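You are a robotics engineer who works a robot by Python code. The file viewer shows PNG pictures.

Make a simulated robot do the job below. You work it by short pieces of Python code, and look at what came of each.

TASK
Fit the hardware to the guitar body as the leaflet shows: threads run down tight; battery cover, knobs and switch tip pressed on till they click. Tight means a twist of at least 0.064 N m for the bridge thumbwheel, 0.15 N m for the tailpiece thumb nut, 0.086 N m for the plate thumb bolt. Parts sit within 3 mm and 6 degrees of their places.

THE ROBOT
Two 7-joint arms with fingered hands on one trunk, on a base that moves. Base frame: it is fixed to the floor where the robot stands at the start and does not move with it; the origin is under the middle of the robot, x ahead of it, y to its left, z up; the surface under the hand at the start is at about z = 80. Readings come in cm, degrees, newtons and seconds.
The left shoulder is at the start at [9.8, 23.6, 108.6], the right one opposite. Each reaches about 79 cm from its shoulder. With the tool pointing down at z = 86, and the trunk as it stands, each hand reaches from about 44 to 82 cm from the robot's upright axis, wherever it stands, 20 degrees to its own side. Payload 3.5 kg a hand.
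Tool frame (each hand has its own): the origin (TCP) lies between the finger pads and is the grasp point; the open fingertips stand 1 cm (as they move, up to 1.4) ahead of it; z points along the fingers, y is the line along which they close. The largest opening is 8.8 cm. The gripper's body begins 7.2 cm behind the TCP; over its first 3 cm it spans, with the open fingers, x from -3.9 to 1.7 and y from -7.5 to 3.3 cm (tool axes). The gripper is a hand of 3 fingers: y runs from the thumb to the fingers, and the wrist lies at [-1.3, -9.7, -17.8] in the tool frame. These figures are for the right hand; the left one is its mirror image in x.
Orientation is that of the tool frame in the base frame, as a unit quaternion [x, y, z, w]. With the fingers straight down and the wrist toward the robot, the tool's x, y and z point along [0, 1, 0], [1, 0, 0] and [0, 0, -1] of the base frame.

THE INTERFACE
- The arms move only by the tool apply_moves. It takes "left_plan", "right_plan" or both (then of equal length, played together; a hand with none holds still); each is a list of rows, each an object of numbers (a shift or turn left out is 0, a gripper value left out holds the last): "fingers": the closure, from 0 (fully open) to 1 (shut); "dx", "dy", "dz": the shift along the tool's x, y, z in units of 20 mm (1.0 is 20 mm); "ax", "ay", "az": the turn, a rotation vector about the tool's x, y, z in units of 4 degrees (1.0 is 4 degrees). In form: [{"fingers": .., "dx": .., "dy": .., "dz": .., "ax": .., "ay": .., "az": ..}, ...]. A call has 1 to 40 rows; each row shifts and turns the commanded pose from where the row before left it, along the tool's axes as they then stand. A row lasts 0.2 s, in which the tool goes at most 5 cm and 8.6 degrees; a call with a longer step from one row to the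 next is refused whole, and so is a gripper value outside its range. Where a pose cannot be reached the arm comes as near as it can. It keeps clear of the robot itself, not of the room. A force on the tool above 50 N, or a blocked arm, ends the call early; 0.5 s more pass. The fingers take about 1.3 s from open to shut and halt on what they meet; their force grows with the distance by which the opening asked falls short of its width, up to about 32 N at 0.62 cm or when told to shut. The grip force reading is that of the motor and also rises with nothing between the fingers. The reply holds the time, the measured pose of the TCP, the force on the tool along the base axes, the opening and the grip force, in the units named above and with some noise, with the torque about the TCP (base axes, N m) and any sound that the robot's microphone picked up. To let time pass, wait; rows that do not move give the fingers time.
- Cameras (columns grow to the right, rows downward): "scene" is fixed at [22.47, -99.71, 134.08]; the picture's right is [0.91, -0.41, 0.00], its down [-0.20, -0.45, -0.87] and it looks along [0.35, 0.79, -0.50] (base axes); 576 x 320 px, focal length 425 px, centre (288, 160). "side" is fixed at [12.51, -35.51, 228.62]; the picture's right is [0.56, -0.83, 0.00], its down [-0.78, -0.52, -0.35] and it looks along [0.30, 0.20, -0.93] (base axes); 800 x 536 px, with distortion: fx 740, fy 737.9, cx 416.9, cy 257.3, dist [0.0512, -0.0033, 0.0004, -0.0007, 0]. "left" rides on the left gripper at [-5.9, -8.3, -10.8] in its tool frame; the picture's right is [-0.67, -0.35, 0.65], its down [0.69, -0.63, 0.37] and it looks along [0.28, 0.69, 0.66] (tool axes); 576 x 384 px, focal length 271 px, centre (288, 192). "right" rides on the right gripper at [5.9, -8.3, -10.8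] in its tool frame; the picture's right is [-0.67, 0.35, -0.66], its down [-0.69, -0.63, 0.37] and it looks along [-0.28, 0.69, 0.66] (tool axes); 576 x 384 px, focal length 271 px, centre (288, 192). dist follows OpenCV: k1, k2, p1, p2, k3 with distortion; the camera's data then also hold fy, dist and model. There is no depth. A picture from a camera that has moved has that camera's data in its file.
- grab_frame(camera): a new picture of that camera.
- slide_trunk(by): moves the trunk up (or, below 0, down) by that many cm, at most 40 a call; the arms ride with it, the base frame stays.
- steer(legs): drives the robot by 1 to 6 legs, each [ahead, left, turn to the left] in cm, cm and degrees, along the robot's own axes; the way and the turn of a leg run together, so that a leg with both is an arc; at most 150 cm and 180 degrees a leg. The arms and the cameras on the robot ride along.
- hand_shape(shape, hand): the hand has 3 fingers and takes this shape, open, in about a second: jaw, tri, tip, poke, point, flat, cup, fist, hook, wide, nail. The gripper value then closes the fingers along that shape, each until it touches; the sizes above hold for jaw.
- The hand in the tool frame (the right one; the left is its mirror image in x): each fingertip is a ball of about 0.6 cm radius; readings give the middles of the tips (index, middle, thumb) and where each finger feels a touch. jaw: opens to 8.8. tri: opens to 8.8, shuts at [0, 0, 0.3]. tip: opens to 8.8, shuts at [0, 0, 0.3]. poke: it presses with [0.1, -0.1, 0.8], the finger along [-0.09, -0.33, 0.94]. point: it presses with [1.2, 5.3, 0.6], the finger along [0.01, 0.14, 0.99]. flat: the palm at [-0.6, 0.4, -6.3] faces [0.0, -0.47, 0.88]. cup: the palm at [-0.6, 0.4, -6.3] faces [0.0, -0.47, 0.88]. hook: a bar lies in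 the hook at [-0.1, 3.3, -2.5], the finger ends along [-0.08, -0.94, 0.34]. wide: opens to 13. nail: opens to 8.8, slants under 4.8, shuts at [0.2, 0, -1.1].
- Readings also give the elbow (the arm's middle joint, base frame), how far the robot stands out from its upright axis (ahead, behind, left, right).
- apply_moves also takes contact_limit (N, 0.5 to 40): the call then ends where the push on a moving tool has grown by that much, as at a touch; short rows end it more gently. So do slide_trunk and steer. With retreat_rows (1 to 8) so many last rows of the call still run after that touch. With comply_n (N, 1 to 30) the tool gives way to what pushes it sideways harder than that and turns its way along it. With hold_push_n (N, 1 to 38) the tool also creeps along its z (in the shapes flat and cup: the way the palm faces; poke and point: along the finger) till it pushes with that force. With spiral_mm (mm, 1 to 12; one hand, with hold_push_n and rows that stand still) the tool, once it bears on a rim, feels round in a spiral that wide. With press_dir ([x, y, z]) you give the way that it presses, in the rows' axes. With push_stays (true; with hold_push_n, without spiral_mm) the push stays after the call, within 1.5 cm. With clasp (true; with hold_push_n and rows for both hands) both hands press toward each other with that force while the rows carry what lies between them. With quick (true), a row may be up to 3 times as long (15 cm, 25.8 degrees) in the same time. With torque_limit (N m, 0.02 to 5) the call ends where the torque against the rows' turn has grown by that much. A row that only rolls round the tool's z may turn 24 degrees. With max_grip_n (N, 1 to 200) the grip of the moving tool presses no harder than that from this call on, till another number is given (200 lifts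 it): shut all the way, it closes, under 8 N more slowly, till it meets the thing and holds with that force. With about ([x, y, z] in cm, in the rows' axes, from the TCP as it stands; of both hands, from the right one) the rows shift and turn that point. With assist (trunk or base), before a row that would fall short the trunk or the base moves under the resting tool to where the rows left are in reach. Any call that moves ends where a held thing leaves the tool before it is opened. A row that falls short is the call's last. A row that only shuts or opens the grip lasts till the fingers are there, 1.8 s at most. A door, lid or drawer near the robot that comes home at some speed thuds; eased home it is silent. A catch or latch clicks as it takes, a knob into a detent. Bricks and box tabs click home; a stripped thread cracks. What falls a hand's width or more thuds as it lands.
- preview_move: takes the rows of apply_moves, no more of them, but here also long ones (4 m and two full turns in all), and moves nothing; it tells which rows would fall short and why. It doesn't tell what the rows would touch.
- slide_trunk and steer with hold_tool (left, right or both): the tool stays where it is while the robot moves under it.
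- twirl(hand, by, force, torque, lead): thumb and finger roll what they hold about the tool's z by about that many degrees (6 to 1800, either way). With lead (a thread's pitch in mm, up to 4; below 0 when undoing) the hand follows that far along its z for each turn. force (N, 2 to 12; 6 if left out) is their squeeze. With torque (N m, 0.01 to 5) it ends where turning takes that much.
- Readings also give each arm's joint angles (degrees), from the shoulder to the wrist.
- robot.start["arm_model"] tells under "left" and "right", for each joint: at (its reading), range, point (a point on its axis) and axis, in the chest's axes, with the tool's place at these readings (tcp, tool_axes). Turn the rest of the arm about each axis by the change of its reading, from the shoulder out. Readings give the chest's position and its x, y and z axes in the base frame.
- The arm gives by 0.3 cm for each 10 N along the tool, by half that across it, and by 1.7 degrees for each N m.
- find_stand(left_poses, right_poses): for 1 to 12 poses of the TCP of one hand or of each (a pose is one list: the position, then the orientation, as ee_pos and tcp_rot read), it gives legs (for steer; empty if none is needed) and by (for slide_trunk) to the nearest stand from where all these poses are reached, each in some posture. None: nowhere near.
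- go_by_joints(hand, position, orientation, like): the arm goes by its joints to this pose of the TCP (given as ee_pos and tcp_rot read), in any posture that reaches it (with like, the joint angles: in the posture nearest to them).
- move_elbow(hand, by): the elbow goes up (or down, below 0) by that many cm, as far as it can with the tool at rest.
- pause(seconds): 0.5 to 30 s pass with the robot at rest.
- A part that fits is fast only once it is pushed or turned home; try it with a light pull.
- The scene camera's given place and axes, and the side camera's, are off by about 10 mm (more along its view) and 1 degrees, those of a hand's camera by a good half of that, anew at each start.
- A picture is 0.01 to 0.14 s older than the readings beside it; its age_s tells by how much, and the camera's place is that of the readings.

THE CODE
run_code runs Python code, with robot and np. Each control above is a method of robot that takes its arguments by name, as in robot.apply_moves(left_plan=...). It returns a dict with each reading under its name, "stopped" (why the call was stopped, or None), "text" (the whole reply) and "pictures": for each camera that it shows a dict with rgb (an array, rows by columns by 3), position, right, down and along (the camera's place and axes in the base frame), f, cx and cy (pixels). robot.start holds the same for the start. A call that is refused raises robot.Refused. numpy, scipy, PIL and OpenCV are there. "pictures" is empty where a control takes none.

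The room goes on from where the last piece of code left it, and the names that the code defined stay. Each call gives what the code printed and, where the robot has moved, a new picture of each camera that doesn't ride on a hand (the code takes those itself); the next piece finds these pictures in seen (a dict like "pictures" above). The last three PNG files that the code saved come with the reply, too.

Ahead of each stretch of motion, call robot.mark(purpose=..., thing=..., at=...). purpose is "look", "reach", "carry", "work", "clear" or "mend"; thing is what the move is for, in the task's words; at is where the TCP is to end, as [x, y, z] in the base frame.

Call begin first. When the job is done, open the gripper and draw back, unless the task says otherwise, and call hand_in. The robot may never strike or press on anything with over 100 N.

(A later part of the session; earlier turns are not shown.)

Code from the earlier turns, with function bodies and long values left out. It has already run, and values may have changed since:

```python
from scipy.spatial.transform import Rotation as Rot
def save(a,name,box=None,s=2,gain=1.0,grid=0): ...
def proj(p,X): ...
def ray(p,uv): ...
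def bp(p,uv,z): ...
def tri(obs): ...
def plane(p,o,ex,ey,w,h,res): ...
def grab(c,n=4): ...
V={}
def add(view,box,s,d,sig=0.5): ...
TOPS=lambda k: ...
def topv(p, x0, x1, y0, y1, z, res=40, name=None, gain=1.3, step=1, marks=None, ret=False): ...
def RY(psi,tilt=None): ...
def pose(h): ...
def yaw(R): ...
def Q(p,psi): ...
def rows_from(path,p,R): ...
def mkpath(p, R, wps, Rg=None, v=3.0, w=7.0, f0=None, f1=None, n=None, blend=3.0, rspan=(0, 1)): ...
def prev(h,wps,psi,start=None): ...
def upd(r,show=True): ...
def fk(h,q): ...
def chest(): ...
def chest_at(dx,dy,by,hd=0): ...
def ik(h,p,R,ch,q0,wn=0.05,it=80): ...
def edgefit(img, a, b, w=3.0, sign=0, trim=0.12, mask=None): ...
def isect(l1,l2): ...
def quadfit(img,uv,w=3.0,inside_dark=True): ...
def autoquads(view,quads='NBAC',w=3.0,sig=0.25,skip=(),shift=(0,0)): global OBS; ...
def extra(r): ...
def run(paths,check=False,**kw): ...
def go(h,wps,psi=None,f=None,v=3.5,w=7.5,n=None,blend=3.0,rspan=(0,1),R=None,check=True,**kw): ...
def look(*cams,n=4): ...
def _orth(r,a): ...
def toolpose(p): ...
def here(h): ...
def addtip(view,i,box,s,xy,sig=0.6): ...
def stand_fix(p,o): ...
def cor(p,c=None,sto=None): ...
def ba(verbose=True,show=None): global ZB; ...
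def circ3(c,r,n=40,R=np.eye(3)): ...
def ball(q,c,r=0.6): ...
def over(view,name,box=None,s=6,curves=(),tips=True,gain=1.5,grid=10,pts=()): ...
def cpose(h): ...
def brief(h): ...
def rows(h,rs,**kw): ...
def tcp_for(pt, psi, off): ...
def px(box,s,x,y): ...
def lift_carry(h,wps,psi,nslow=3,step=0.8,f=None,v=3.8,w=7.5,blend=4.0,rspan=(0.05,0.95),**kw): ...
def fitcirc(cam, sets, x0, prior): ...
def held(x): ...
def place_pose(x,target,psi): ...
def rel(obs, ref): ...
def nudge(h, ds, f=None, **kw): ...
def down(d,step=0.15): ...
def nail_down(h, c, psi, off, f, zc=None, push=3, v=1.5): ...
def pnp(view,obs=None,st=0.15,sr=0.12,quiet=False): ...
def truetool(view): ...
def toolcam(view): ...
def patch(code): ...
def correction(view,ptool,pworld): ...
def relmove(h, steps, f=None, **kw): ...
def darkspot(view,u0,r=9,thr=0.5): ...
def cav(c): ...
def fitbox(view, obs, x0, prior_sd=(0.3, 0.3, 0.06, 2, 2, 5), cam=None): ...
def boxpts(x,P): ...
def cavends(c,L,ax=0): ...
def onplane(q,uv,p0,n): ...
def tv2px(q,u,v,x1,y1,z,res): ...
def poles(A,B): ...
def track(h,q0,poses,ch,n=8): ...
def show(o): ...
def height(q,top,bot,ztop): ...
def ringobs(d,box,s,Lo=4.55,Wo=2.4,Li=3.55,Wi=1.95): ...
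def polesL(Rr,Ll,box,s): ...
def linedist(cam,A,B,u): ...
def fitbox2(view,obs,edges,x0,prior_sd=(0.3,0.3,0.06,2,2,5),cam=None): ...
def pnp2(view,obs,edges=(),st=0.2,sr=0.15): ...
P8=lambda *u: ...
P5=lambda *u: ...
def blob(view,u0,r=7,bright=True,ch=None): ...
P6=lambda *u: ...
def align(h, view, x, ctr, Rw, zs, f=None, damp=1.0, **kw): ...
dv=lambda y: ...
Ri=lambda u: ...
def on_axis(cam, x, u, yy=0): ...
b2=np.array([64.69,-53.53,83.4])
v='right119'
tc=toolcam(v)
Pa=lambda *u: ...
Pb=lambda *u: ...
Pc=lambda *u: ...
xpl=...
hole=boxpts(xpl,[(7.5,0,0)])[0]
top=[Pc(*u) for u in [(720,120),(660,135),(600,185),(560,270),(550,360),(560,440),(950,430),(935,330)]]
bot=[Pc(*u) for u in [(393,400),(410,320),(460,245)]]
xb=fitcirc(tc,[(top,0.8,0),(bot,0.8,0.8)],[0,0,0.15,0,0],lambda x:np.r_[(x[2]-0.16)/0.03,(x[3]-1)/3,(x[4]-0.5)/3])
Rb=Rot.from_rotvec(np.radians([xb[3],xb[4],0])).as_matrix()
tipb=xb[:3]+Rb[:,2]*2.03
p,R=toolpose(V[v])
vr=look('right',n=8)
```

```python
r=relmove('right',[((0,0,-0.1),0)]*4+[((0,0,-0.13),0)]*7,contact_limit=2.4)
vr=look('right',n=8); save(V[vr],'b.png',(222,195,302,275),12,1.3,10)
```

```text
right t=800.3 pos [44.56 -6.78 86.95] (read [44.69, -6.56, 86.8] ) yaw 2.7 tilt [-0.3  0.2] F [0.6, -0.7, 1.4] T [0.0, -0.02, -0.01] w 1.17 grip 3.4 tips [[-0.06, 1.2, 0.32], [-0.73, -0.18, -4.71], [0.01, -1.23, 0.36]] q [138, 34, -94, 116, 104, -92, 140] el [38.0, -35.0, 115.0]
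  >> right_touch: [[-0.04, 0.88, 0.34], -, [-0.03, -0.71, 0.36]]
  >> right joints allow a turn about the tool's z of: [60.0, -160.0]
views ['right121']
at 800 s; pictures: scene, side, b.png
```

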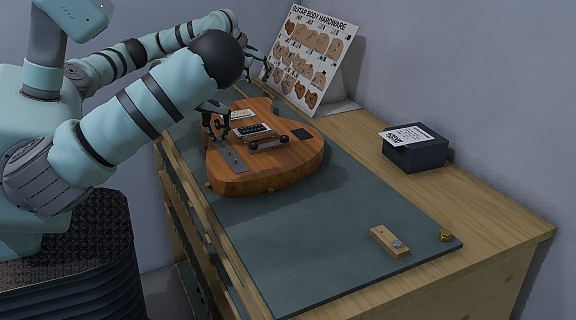

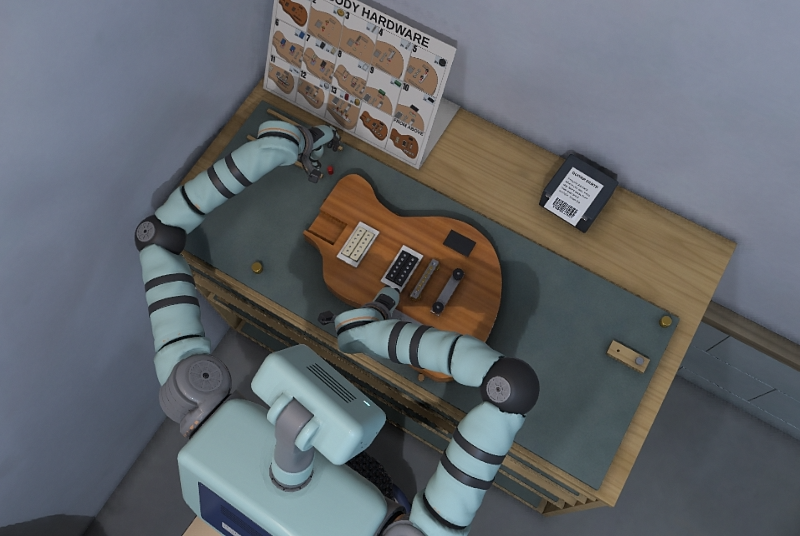

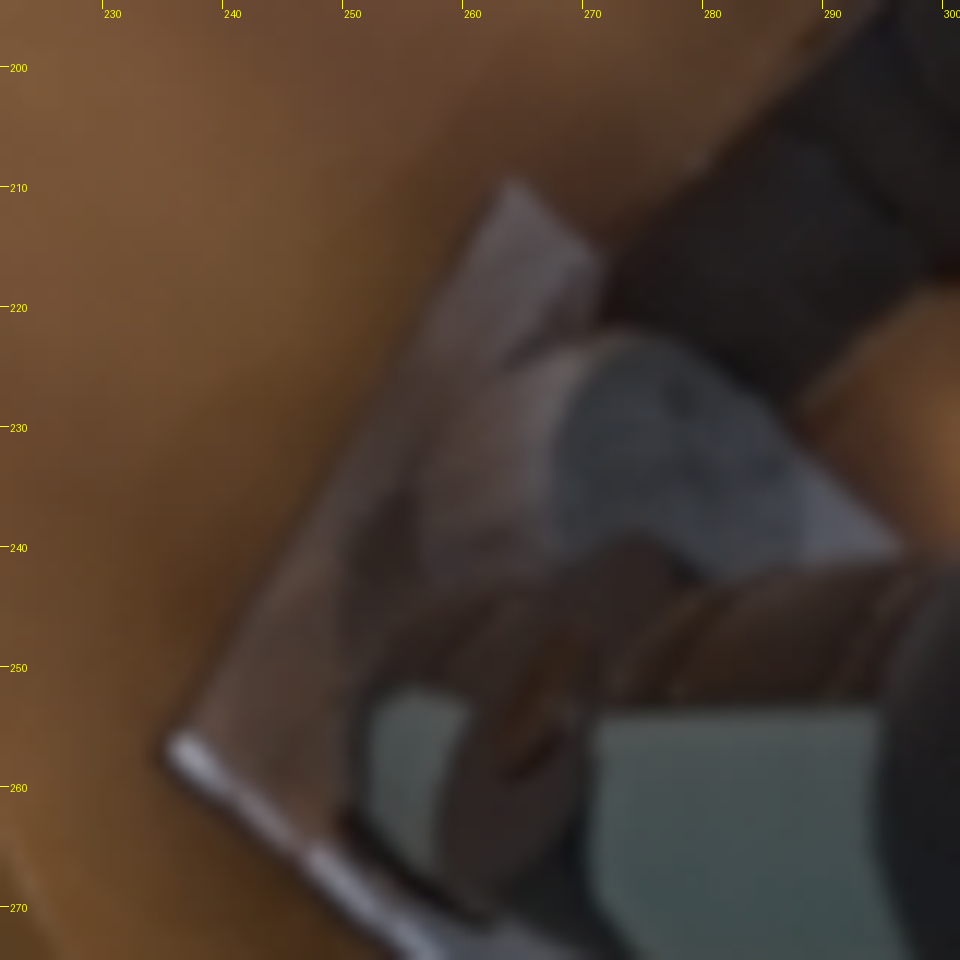

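```python
v='right121'; tc=toolcam(v); Pc=lambda *u:px((222,195),12,*u)
def platefit(view,x0,quiet=False,holes=True):
    # automatic: long edges and the near end of the plate (top face), from a guess x0 in the tool frame
    cam=toolcam(view); img=V[view]['rgb'].astype(float); im=img[...,2]-img[...,0]; x=np.array(x0,float)
    return x
xpl=fitbox2(v,[((8.5,1.7,0),Pc(511,172)),((8.5,-1.7,0),Pc(168,745))],[((8.5,1.7,0),(-8.5,1.7,0),Pc(905,545)),((8.5,-1.7,0),(-8.5,-1.7,0),Pc(440,955))],[-7.5,-0.05,1.15,0,-0.16,-0.64],(0.5,0.5,0.3,0.2,0.2,0.2))
hole=boxpts(xpl,[(7.5,0,0)])[0]; print('hole in tool',hole)
top=[Pc(*u) for u in [(630,325),(580,340),(545,385),(525,450),(528,520),(808,520),(795,445)]]
xb=fitcirc(tc,[(top,0.8,0)],[0,0,0.1,0,0],lambda x:np.r_[(x[0]-hole[0])/0.04,(x[1]-hole[1])/0.04,x[3]/1,x[4]/1])
print('head top over plate',hole[2]-xb[2])
r=upd(robot.pause(seconds=0.6)); extra(r)
save(V[v],'a.png',(200,170,460,384),4,1.4,10)
```

```text
fit [-7.56  0.1   1.18 -0.   -0.19 -0.67] sd [0.04 0.08 0.11 0.2  0.2  0.19] res [-0.  -0.1  0.4 -0.4 -0.   0.6]
hole in tool [-0.06  0.01  1.2 ]
[-0.05  0.02  0.06 -0.1   0.26] [0.02 0.04 0.04 0.88 0.84] rms 0.44
head top over plate 1.1386363300624618
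  >> left_mean force: [0.2, 0.15, 0.22]
  >> right_mean force: [0.91, -0.32, 1.37]
  >> right_touch: [[0.0, 0.85, 0.32], -, [-0.04, -0.74, 0.29]]
at 801 s; pictures: scene, side, a.png
```

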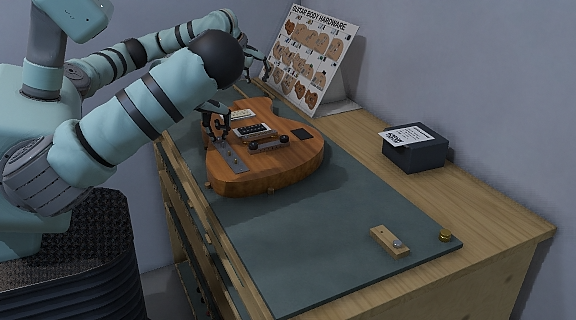

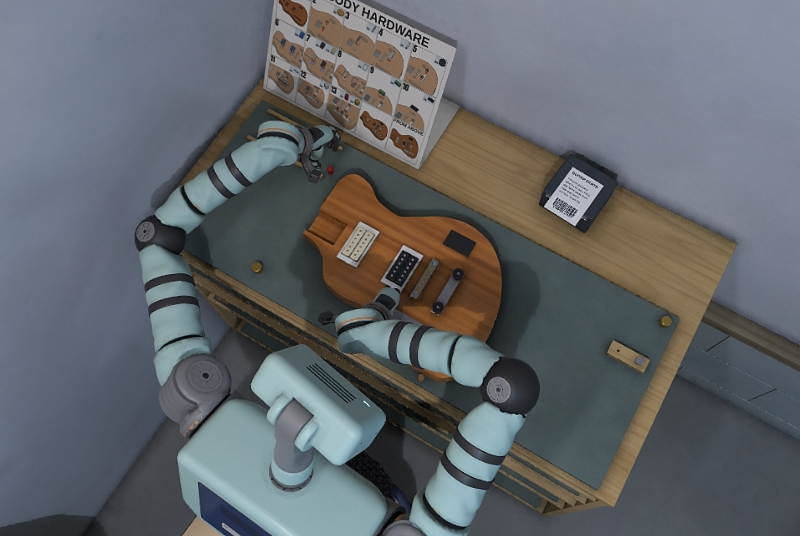

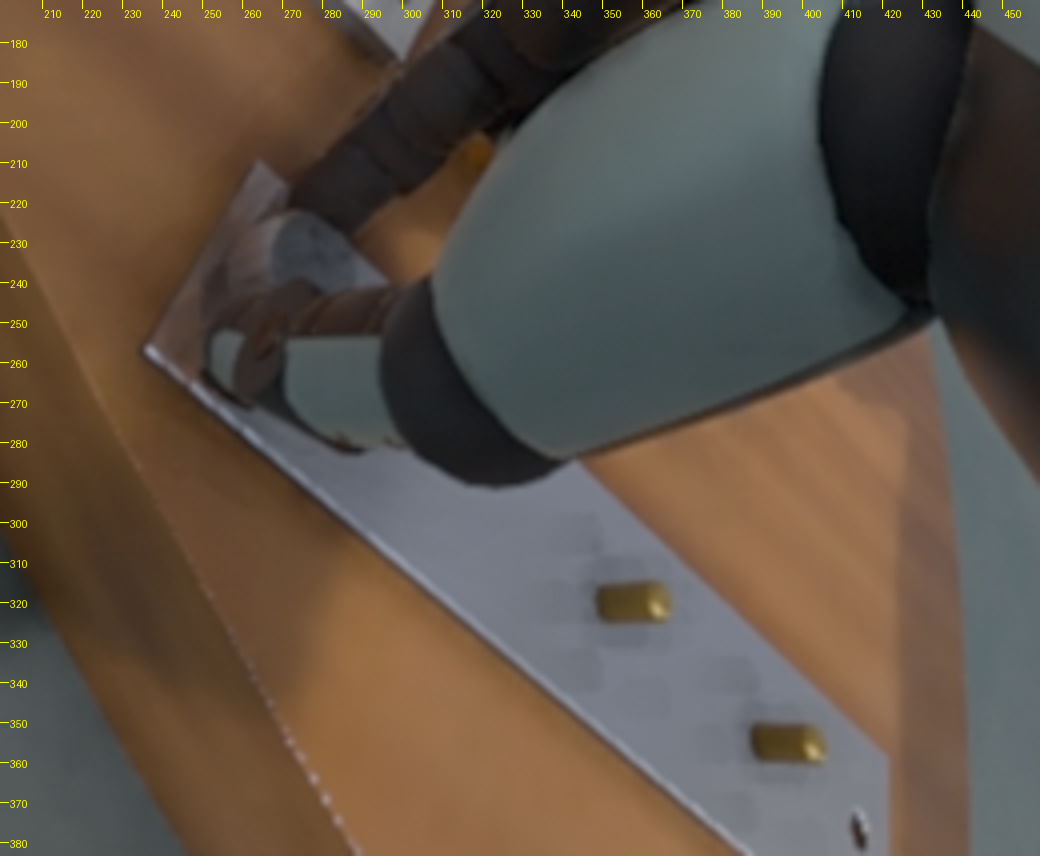

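```python
robot.mark(purpose='work',thing='plate thumb bolt',at=[44.6,-6.7,86.8])
r=upd(robot.twirl(hand='right',by=640,force=6,lead=0.75)); brief('right'); extra(r)
vr=look('right',n=8); save(V[vr],'b.png',(222,195,302,275),12,1.3,10)
```

```text
right t=833.0 pos [44.61 -6.6  86.93] (read [44.69, -6.78, 86.71] ) yaw 2.8 tilt [-0.4  0.2] F [0.4, -0.4, 0.2] T [0.01, -0.02, 0.02] w 1.66 grip 0.1 tips [[0.63, 1.46, 0.3], [-0.73, -0.3, -4.14], [-0.5, -1.56, 0.29]] q [138, 34, -94, 116, 103, -92, 140] el [38.0, -35.0, 115.0]
  >> fingers rolled: 643.0
  >> strokes: 16
views ['right122']
at 833 s; pictures: scene, side, b.png
```

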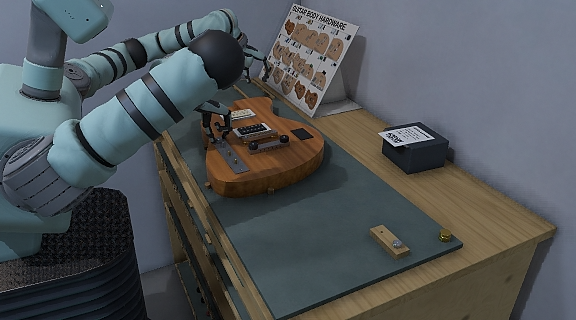

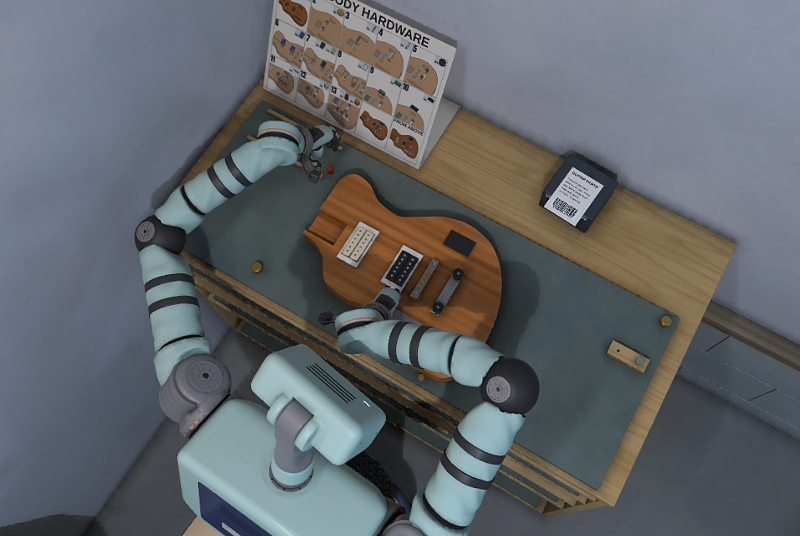

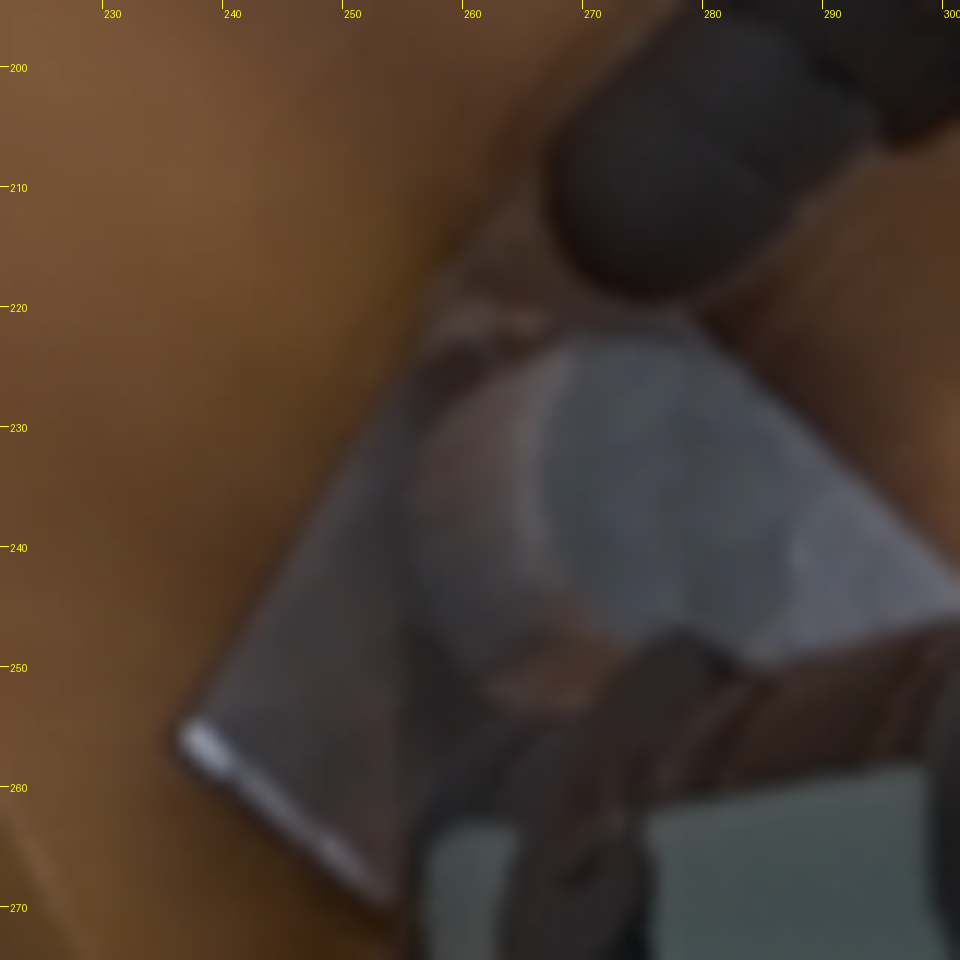

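```python
import cv2
def shift_between(v1,v2,box,ch=None):
    g=lambda v:(V[v]['rgb'].astype(np.float32)[...,2]-V[v]['rgb'].astype(np.float32)[...,0]) if ch is None else V[v]['rgb'].astype(np.float32).mean(2)
    a=g(v1)[box[1]:box[3],box[0]:box[2]].copy(); b=g(v2)
    W_=np.array([[1,0,box[0]],[0,1,box[1]]],np.float32)
    cc,W_=cv2.findTransformECC(a,b,W_,cv2.MOTION_TRANSLATION,(3,100,1e-6),None,3)
    return W_[:,2]-box[:2],cc
for b_ in [(340,308,375,332),(380,343,430,384),(228,248,246,266)]: print(shift_between('right121','right122',np.array(b_)))
P4=lambda *u:px((200,170),4,*u)
o121=[((8.5,1.7,0),Pc(511,172)),((8.5,-1.7,0),Pc(168,745)),((-0.2,0,0),P4(609,604)),((-4.4,0,0),P4(765,741)),((-8.5,1.7,0),P4(891,757)),((-7.5,0,0),P4(861,829))]
x121=fitbox2('right121',o121,[((8.5,1.7,0),(-8.5,1.7,0),Pc(905,545)),((8.5,-1.7,0),(-8.5,-1.7,0),P4(698,853))],[-7.5,-0.05,1.15,0,-0.16,-0.64],(0.5,0.5,0.3,0.3,0.3,1))
s1=shift_between('right121','right122',np.array((340,308,375,332)))[0]; s2=shift_between('right121','right122',np.array((380,343,430,384)))[0]
o122=[((8.5,-1.7,0),Pc(180,730)),((-0.2,0,0),P4(609,604)+s1),((-4.4,0,0),P4(765,741)+s2),((-8.5,1.7,0),P4(891,757)+s2),((-7.5,0,0),P4(861,829)+s2)]
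x122=fitbox2('right122',o122,[((8.5,1.7,0),(-8.5,1.7,0),Pc(955,572)),((8.5,1.7,0),(-8.5,1.7,0),Pc(760,385))],x121,(0.5,0.5,0.3,0.1,0.1,0.1))
def headgap(v,xpl,top,bot,end=7.5):
    hole=boxpts(xpl,[(end,0,0)])[0]
    xb=fitcirc(toolcam(v),[(top,0.8,0),(bot,0.8,0.8)],[0,0,0.1,0,0],lambda x:np.r_[(x[0]-hole[0])/0.03,(x[1]-hole[1])/0.03,x[3]/0.5,x[4]/0.5])
    print(v,'hole',hole,'head top over plate %.2f'%(hole[2]-xb[2])); return xb,hole
headgap('right121',x121,[Pc(*u) for u in [(630,325),(580,340),(545,385),(525,450),(528,520),(808,520),(795,445)]],[Pc(*u) for u in [(420,480),(435,415)]])
headgap('right122',x122,[Pc(*u) for u in [(630,328),(572,343),(535,390),(515,460),(522,530),(793,560),(783,620),(785,470)]],[Pc(*u) for u in [(410,500),(425,420),(425,610),(480,690)]])
```

```text
(array([ 1.44, -0.43]), 0.9984814571317854)
(array([ 1.43, -0.28]), 0.9990876775528572)
(array([ 1.7 , -1.39]), 0.9787241044451845)
fit [-7.48 -0.06  1.07 -0.53  0.35 -0.72] sd [0.03 0.03 0.04 0.28 0.19 0.15] res [-0.2 -0.3 -0.6  0.5 -0.7  1.  -1.6  1.3 -0.5  0.9 -0.6  1.8  0.1 -6.4]
fit [-7.47  0.02  0.94 -0.51  0.24 -0.85] sd [0.03 0.02 0.03 0.1  0.09 0.08] res [ 0.1  0.2 -0.3  0.1 -1.   0.2 -0.  -0.1 -0.   0.8 -0.7 -0.7]
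[ 0.03 -0.14 -0.13  0.08  0.25] [0.02 0.03 0.03 0.48 0.46] rms 0.8
right121 hole [ 0.02 -0.15  1.02] head top over plate 1.15
[ 0.02 -0.04  0.02  0.16  0.5 ] [0.02 0.02 0.03 0.48 0.46] rms 1.32
right122 hole [ 0.03 -0.09  0.91] head top over plate 0.89
at 833 s; pictures: none, as the robot has not moved
```

```python
r=upd(robot.twirl(hand='right',by=400,force=6)); brief('right'); extra(r)
vr=look('right',n=8); save(V[vr],'b.png',(222,195,302,275),12,1.5,10)
for b_ in [(340,308,375,332),(380,343,430,384),(228,248,246,266)]: print(shift_between('right122',vr,np.array(b_)))
print('head',shift_between('right122',vr,np.array((254,224,272,250)),ch=1))
```

```text
right t=855.8 pos [44.64 -6.61 86.89] (read [44.71, -6.78, 86.67] ) yaw 2.8 tilt [-0.4  0.2] F [0.3, -0.1, -0.9] T [0.0, 0.0, 0.01] w 1.96 grip 0.2 tips [[0.63, 1.66, 0.25], [-0.72, -0.19, -4.15], [-0.5, -1.56, 0.29]] q [138, 34, -94, 116, 103, -92, 140] el [38.0, -35.0, 115.0]
  >> left_mean force: [0.04, -0.06, -0.18]
  >> right_mean force: [-0.96, 0.07, 0.31]
  >> fingers rolled: 398.0
  >> strokes: 10
views ['right123']
(array([0.38, 0.36]), 0.9990273791200697)
(array([0.42, 0.41]), 0.9967961246251711)
(array([0.13, 0.08]), 0.998785961269062)
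head (array([-0.75,  0.86]), 0.9849946099427571)
at 856 s; pictures: scene, side, b.png
```

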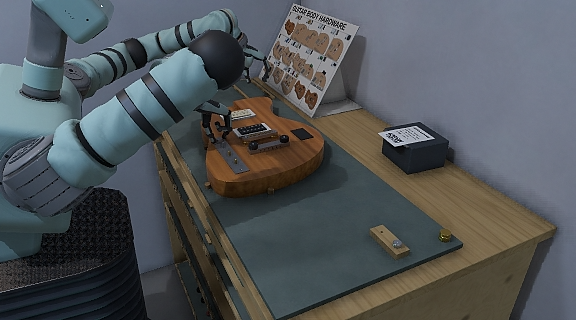

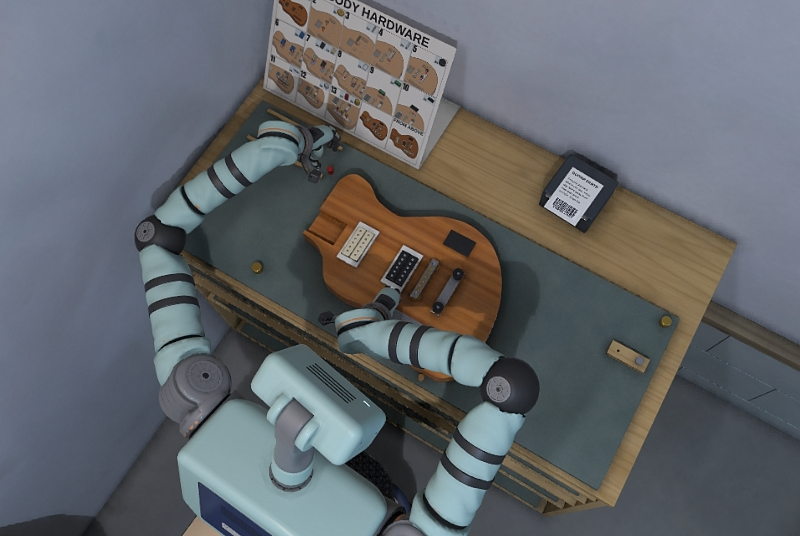

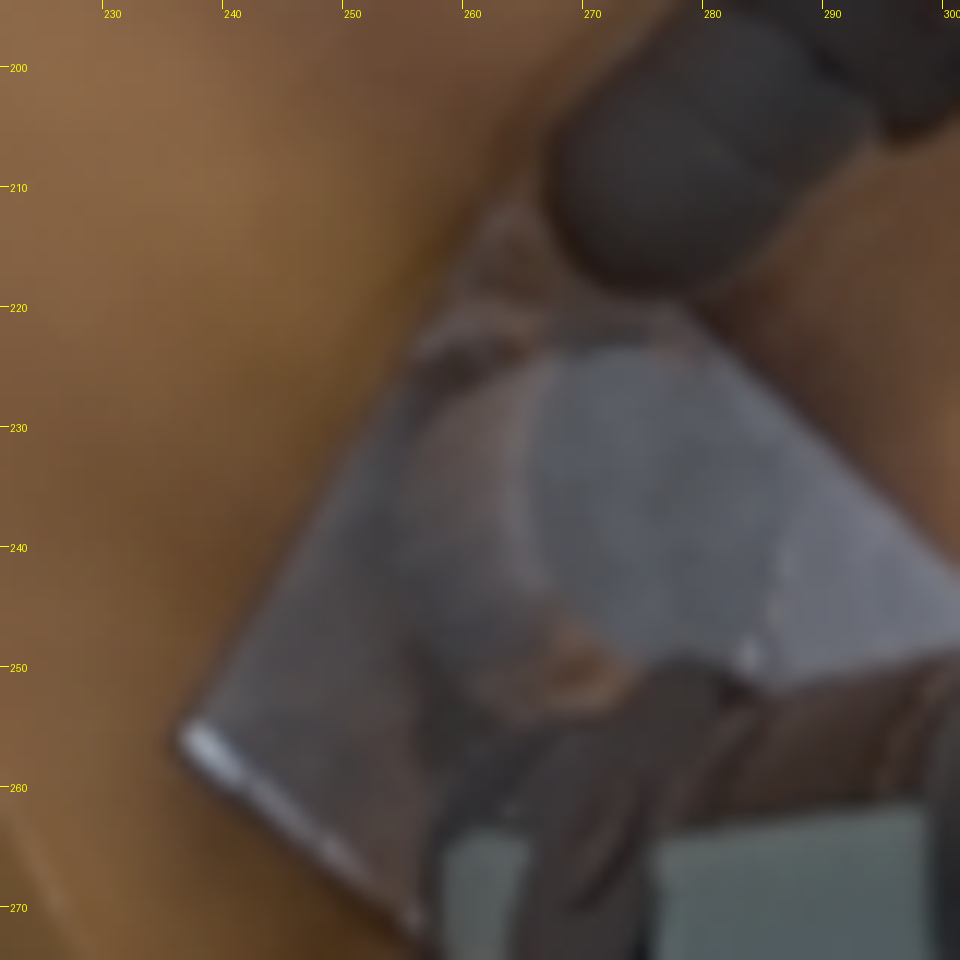

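```python
robot.mark(purpose='reach',thing='second plate thumb bolt',at=[b2[0],b2[1],83.6])
p,R=here('right')
path=[(p+[0,0,0.7],R,0.68),(p+[0,0,2.0],R,0.66)]+mkpath(p+[0,0,2.0],R,[(p[0],p[1],91.5),(b2[0]-0.05,b2[1],89.5),(b2[0]-0.05,b2[1],84.8)],RY(3.0),v=3.8,f1=0.66,blend=3.5)
r=run({'right':path},True)
vr=look('right',n=6); over(vr,'a.png',(200,170,330,310),7.5,gain=1.6,tips=False)
```

```text
right t=860.9 pos [ 64.68 -53.57  84.61] (read [64.69, -53.63, 84.6] ) yaw 2.9 tilt [0.  0.2] F [-0.2, 0.2, 0.4] T [-0.01, 0.0, 0.02] w 2.96 grip 0.1 tips [[0.05, 2.05, 0.33], [-0.67, -0.34, -3.98], [-0.05, -2.06, 0.27]] q [102, 88, -88, 85, 105, -52, 36] el [27.0, -62.0, 107.0]
  >> right joints allow a turn about the tool's z of: [130.0, -70.0]
views ['right124']
at 861 s; pictures: scene, side, a.png
```

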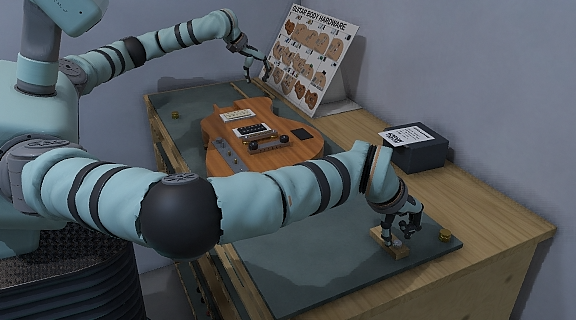

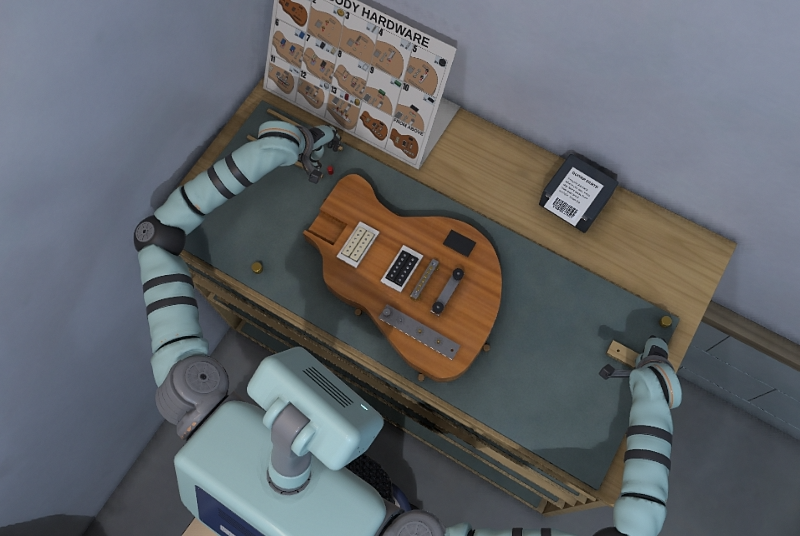

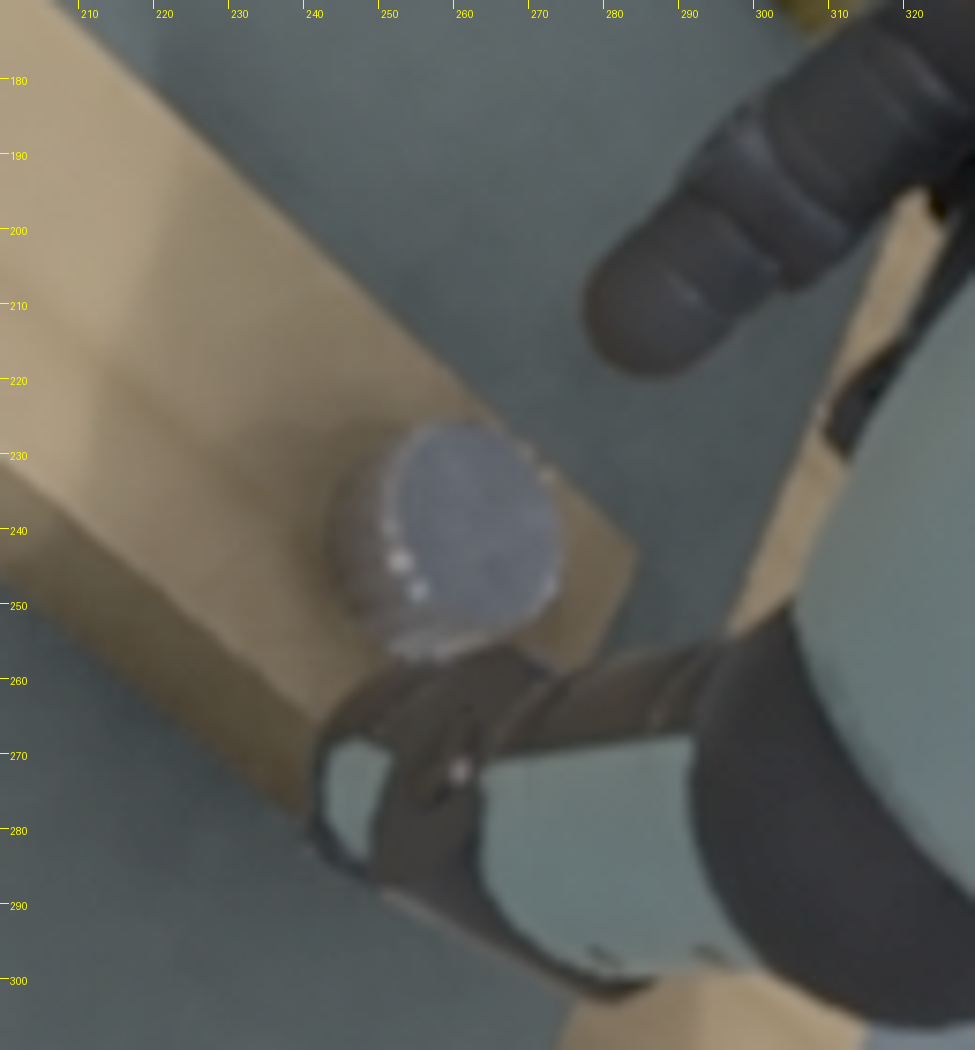

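```python
v='right124'; tc=toolcam(v); Pa=lambda *u:px((200,170),7.5,*u)
top=[Pa(*u) for u in [(460,421),(515,440),(548,480),(562,535),(556,590),(530,620),(380,500),(392,455),(425,427),(388,555),(420,605)]]
bot=[Pa(*u) for u in [(328,530),(332,575),(355,620),(345,480)]]
zt=84.6-83.4
xb=fitcirc(tc,[(top,0.8,0),(bot,0.8,lambda x:x[5])],[0,0,zt,0,0,0.8],lambda x:np.r_[(x[2]-zt)/0.05,x[3]/0.3,x[4]/0.3,(x[5]-0.8)/0.3])
print(bp(tc,Pa(638,548),zt+0.8),bp(tc,Pa(60,0),zt+0.8),bp(tc,Pa(0,462),zt+0.8))
p,R=here('right'); d=R@np.array([xb[0]+0.0,xb[1]+0.03,0]); print(d)
r=relmove('right',[((d[0],d[1],-0.22),0),((0,0,-0.33),0),((0,0,-0.22),0),((0,0,-0.14),0),((0,0,-0.1),0)],contact_limit=2.5)
r=rows('right',[dict(fingers=1.0),{},{}],max_grip_n=8)
vr=look('right',n=6); over(vr,'a.png',(200,170,330,310),7.5,gain=1.6,tips=False)
```

```text
[ 0.1   0.06  1.18 -0.07 -0.11  0.7 ] [0.02 0.04 0.05 0.29 0.29 0.03] rms 0.54
[-1.63  1.58  2.  ] [4.68 1.58 2.  ] [ 2.92 -1.51  2.  ]
[0.09 0.1  0.  ]
right t=862.1 pos [ 64.74 -53.51  83.67] (read [64.72, -53.5, 83.67] ) yaw 2.9 tilt [-0.   0.4] F [0.1, -0.1, 0.2] T [0.0, -0.01, -0.01] w 2.96 grip 0.1 tips [[0.05, 2.05, 0.33], [-0.67, -0.34, -3.98], [-0.05, -2.06, 0.27]] q [101, 87, -88, 85, 104, -51, 36] el [27.0, -62.0, 106.0]
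  >> right joints allow a turn about the tool's z of: [130.0, -70.0]
right t=863.9 pos [ 64.74 -53.5   83.69] (read [64.72, -53.49, 83.69] ) yaw 2.9 tilt [-0.   0.4] F [-0.5, 0.9, 1.4] T [-0.02, 0.01, 0.01] w 1.22 grip 3.9 tips [[0.19, 1.29, 0.28], [-0.67, -0.25, -4.57], [0.01, -1.31, 0.23]] q [101, 87, -88, 85, 104, -51, 36] el [27.0, -62.0, 106.0]
  >> left_mean force: [-0.15, -0.01, 0.2]
  >> right_mean force: [0.14, -0.02, 0.14]
  >> right_touch: [[-0.03, 0.89, 0.49], -, [-0.04, -0.81, 0.15]]
  >> right joints allow a turn about the tool's z of: [130.0, -70.0]
views ['right125']
at 864 s; pictures: scene, side, a.png
```

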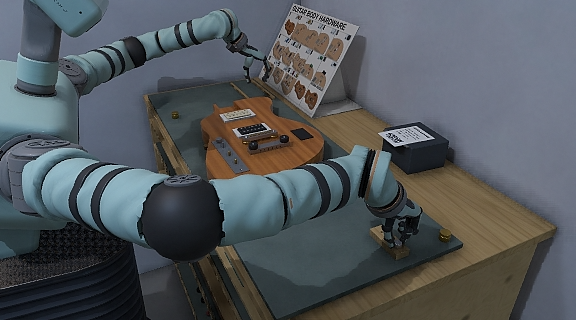

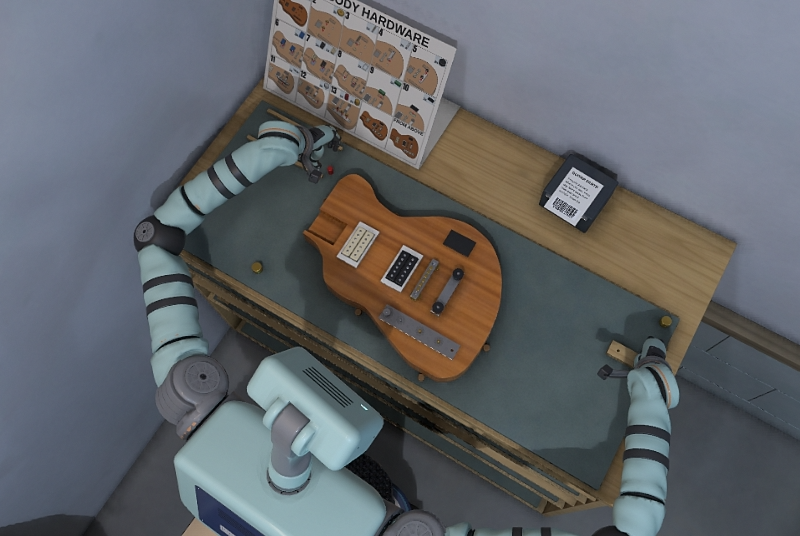

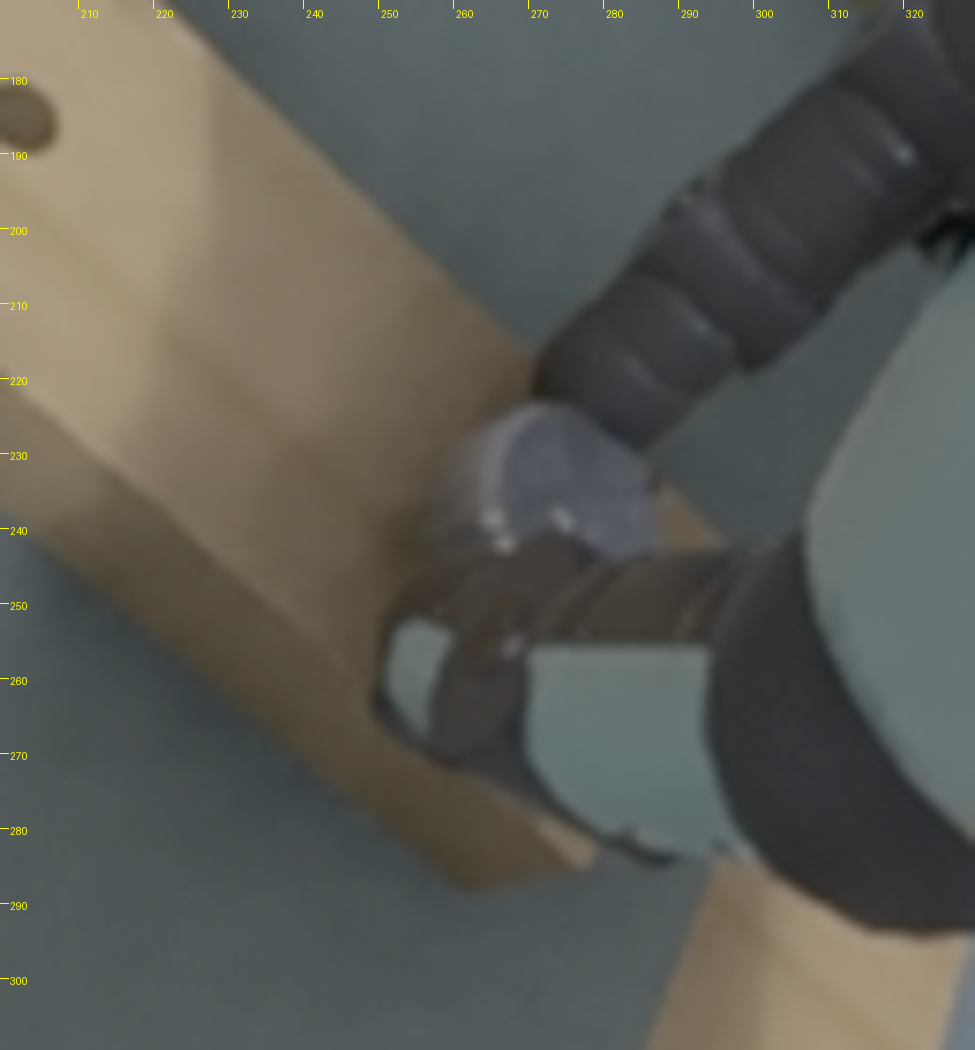

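```python
robot.mark(purpose='carry',thing='second plate thumb bolt',at=[45.4,-21.6,86.95])
r=lift_carry('right',[91.0,(45.36,-21.68,91.0),(45.36,-21.68,88.55)],3.0,nslow=4,step=0.55,v=3.5,blend=3)
vr=look('right',n=8); save(V[vr],'a.png',(205,190,305,290),10,1.3,10); save(V[vr],'b.png',(0,0,320,300),3.4,1.4,10)
```

```text
right t=868.3 pos [ 45.15 -21.66  88.46] (read [45.36, -21.73, 88.35] ) yaw 3.3 tilt [ 0.3 -0.2] F [0.8, -0.6, 0.3] T [0.01, -0.01, 0.0] w 1.22 grip 3.5 tips [[0.19, 1.29, 0.28], [-0.69, -0.19, -4.81], [0.03, -1.3, 0.25]] q [130, 64, -93, 136, 97, -92, 129] el [34.0, -51.0, 114.0]
  >> right_touch: [[-0.01, 0.79, 0.35], -, [-0.15, -0.84, 0.23]]
  >> right joints allow a turn about the tool's z of: [80.0, -140.0]
views ['right126']
at 868 s; pictures: scene, side, a.png, b.png
```

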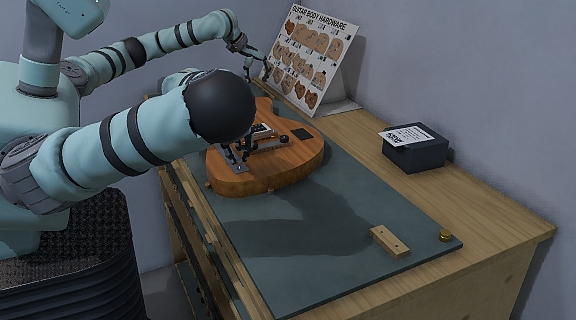

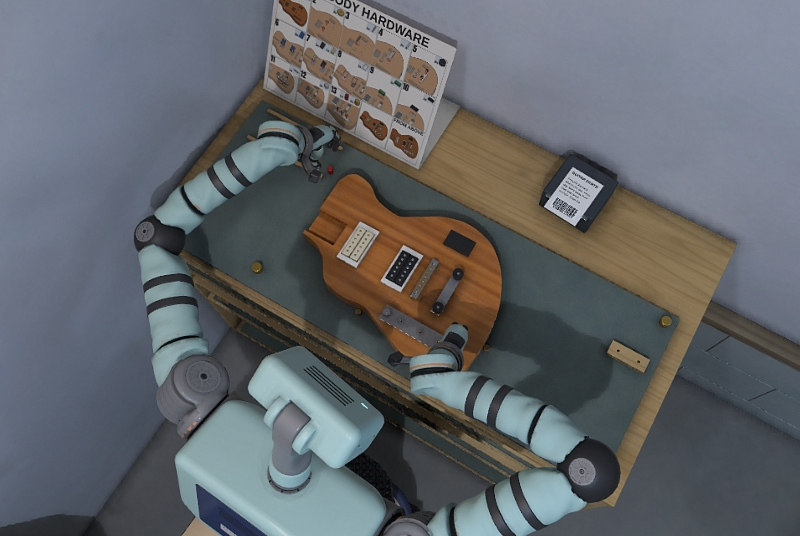

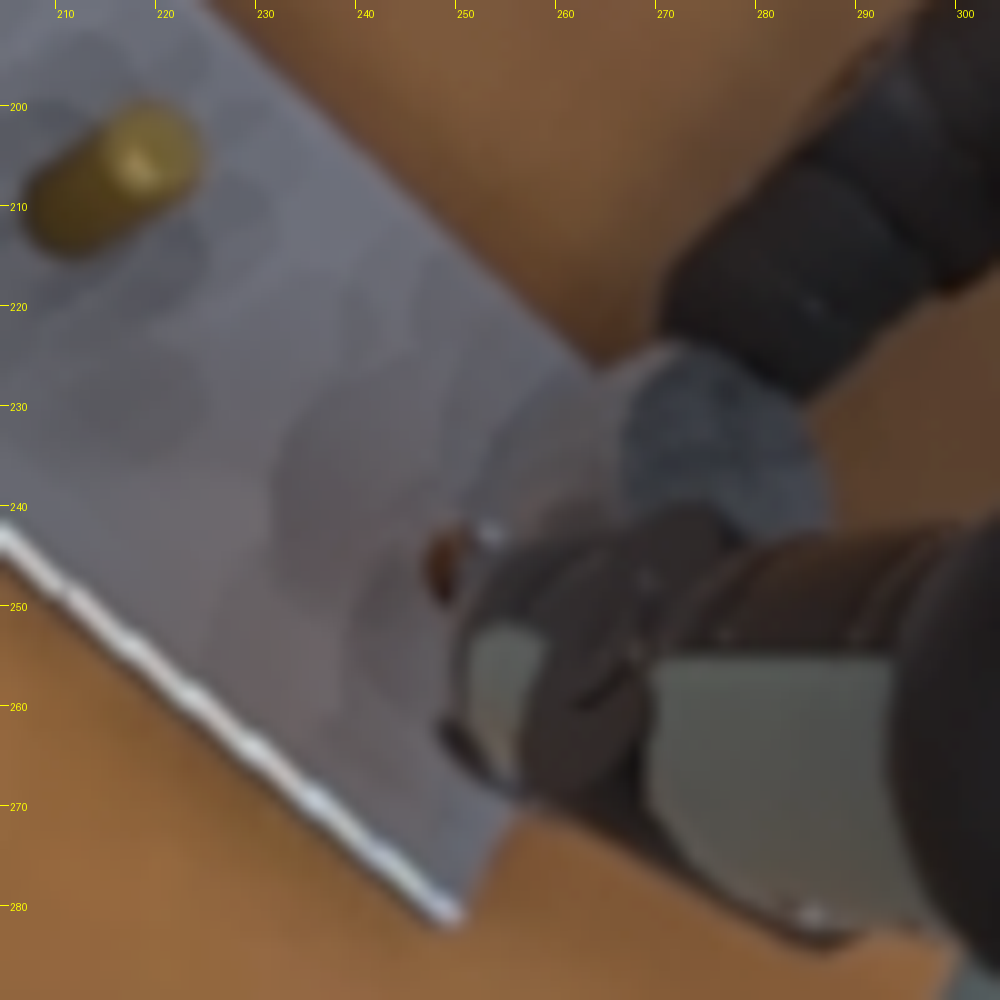

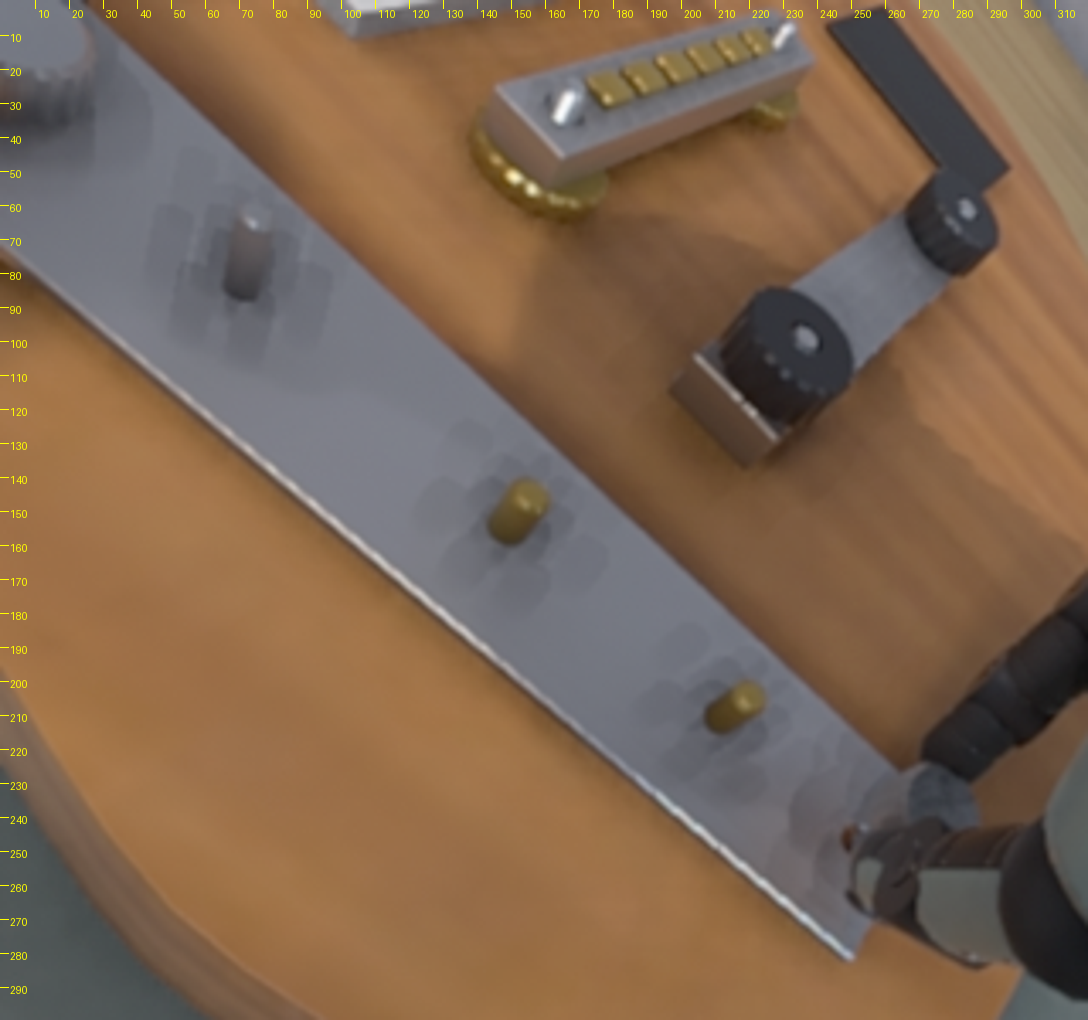

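```python
v='right126'; tc=toolcam(v); Pa=lambda *u:px((205,190),10,*u); Pb=lambda *u:px((0,0),3.4,*u)
xpl=fitbox2(v,[((-8.5,-1.7,0),Pa(460,921)),((-4.4,0,0),Pa(68,208)),((-0.2,0,0),Pb(508,526)),((4.2,0,0),Pb(243,286))],
  [((8.5,1.7,0),(-8.5,1.7,0),Pa(200,0)),((8.5,1.7,0),(-8.5,1.7,0),Pa(595,371)),((8.5,1.7,0),(-8.5,1.7,0),Pb(125,40)),((8.5,-1.7,0),(-8.5,-1.7,0),Pa(5,537)),((8.5,-1.7,0),(-8.5,-1.7,0),Pb(200,410)),((-8.5,1.7,0),(-8.5,-1.7,0),Pa(510,820))],[7.5,0,2.6,0,0,0],(0.5,0.5,0.3,0.4,0.4,3))
hole=boxpts(xpl,[(-7.5,0,0)])[0]; print('hole in tool',hole)
top=[Pa(*u) for u in [(695,338),(655,352),(620,385),(603,440),(605,500),(830,510),(822,440),(800,405)]]
bot=[Pa(*u) for u in [(505,510),(515,450),(550,400)]]
xb=fitcirc(tc,[(top,0.8,0),(bot,0.8,0.8)],[0,0,0.15,0,0],lambda x:np.r_[(x[2]-0.18)/0.04,(x[3])/3,(x[4])/3])
Rb=Rot.from_rotvec(np.radians([xb[3],xb[4],0])).as_matrix(); tipb=xb[:3]+Rb[:,2]*2.03; print('tip',tipb)
p,R=toolpose(V[v]); print('base shift',R@(hole-tipb))
cur=[np.array([p+R@(xb[:3]+Rb@c_) for c_ in circ3([0,0,dz],rr)]) for dz,rr in [(0,0.8),(0.8,0.8),(2.03,0.2)]]+[np.array([p+R@c_ for c_ in circ3(hole,0.31)])]
over(v,'a.png',(235,212,297,268),16,curves=cur,gain=1.5,tips=False)
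```

```text
fit [7.41 0.2  2.61 0.22 0.12 0.  ] sd [0.01 0.02 0.03 0.34 0.3  0.22] res [-0.2  0.1 -0.1  0.1 -0.1  0.2 -0.4  0.6 -0.5 -0.3 -0.3  0.2 -0.3 -0.1]
hole in tool [-0.09  0.2   2.62]
[-0.12 -0.    0.19  0.4   1.85] [0.02 0.04 0.04 1.48 1.21] rms 0.62
tip [-0.06 -0.02  2.22]
base shift [ 0.22 -0.02 -0.4 ]
at 868 s; pictures: a.png
```

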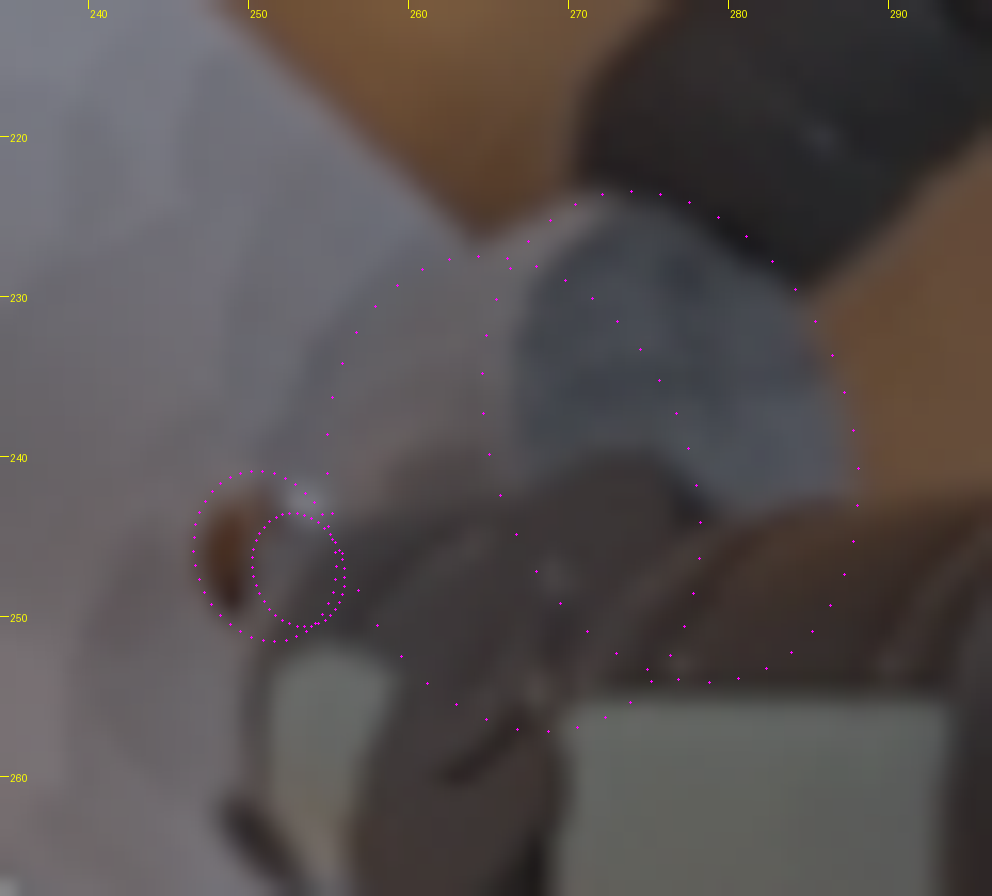

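```python
r=relmove('right',[((0.21,-0.02,-0.12),0),((0,0,-0.1),0)]+[((0,0,-0.1),0)]*3+[((0,0,-0.135),0)]*7,contact_limit=2.4)
vr=look('right',n=8); save(V[vr],'a.png',(215,180,315,285),9.5,1.4,10); save(V[vr],'b.png',(0,0,320,300),3.4,1.4,10)
```

```text
right t=871.0 pos [ 45.53 -21.57  86.99] (read [45.52, -21.59, 86.94] ) yaw 3.1 tilt [ 0.3 -0.2] F [0.4, -0.9, 1.5] T [0.0, 0.02, 0.02] w 1.26 grip 3.3 tips [[0.04, 1.07, 0.36], [-0.79, -0.29, -4.57], [0.03, -1.3, 0.25]] q [128, 64, -93, 136, 94, -92, 130] el [35.0, -51.0, 113.0]
  >> right_touch: [[0.01, 0.7, 0.3], -, [-0.04, -0.76, 0.2]]
  >> right joints allow a turn about the tool's z of: [90.0, -140.0]
views ['right127']
at 871 s; pictures: scene, side, a.png, b.png
```

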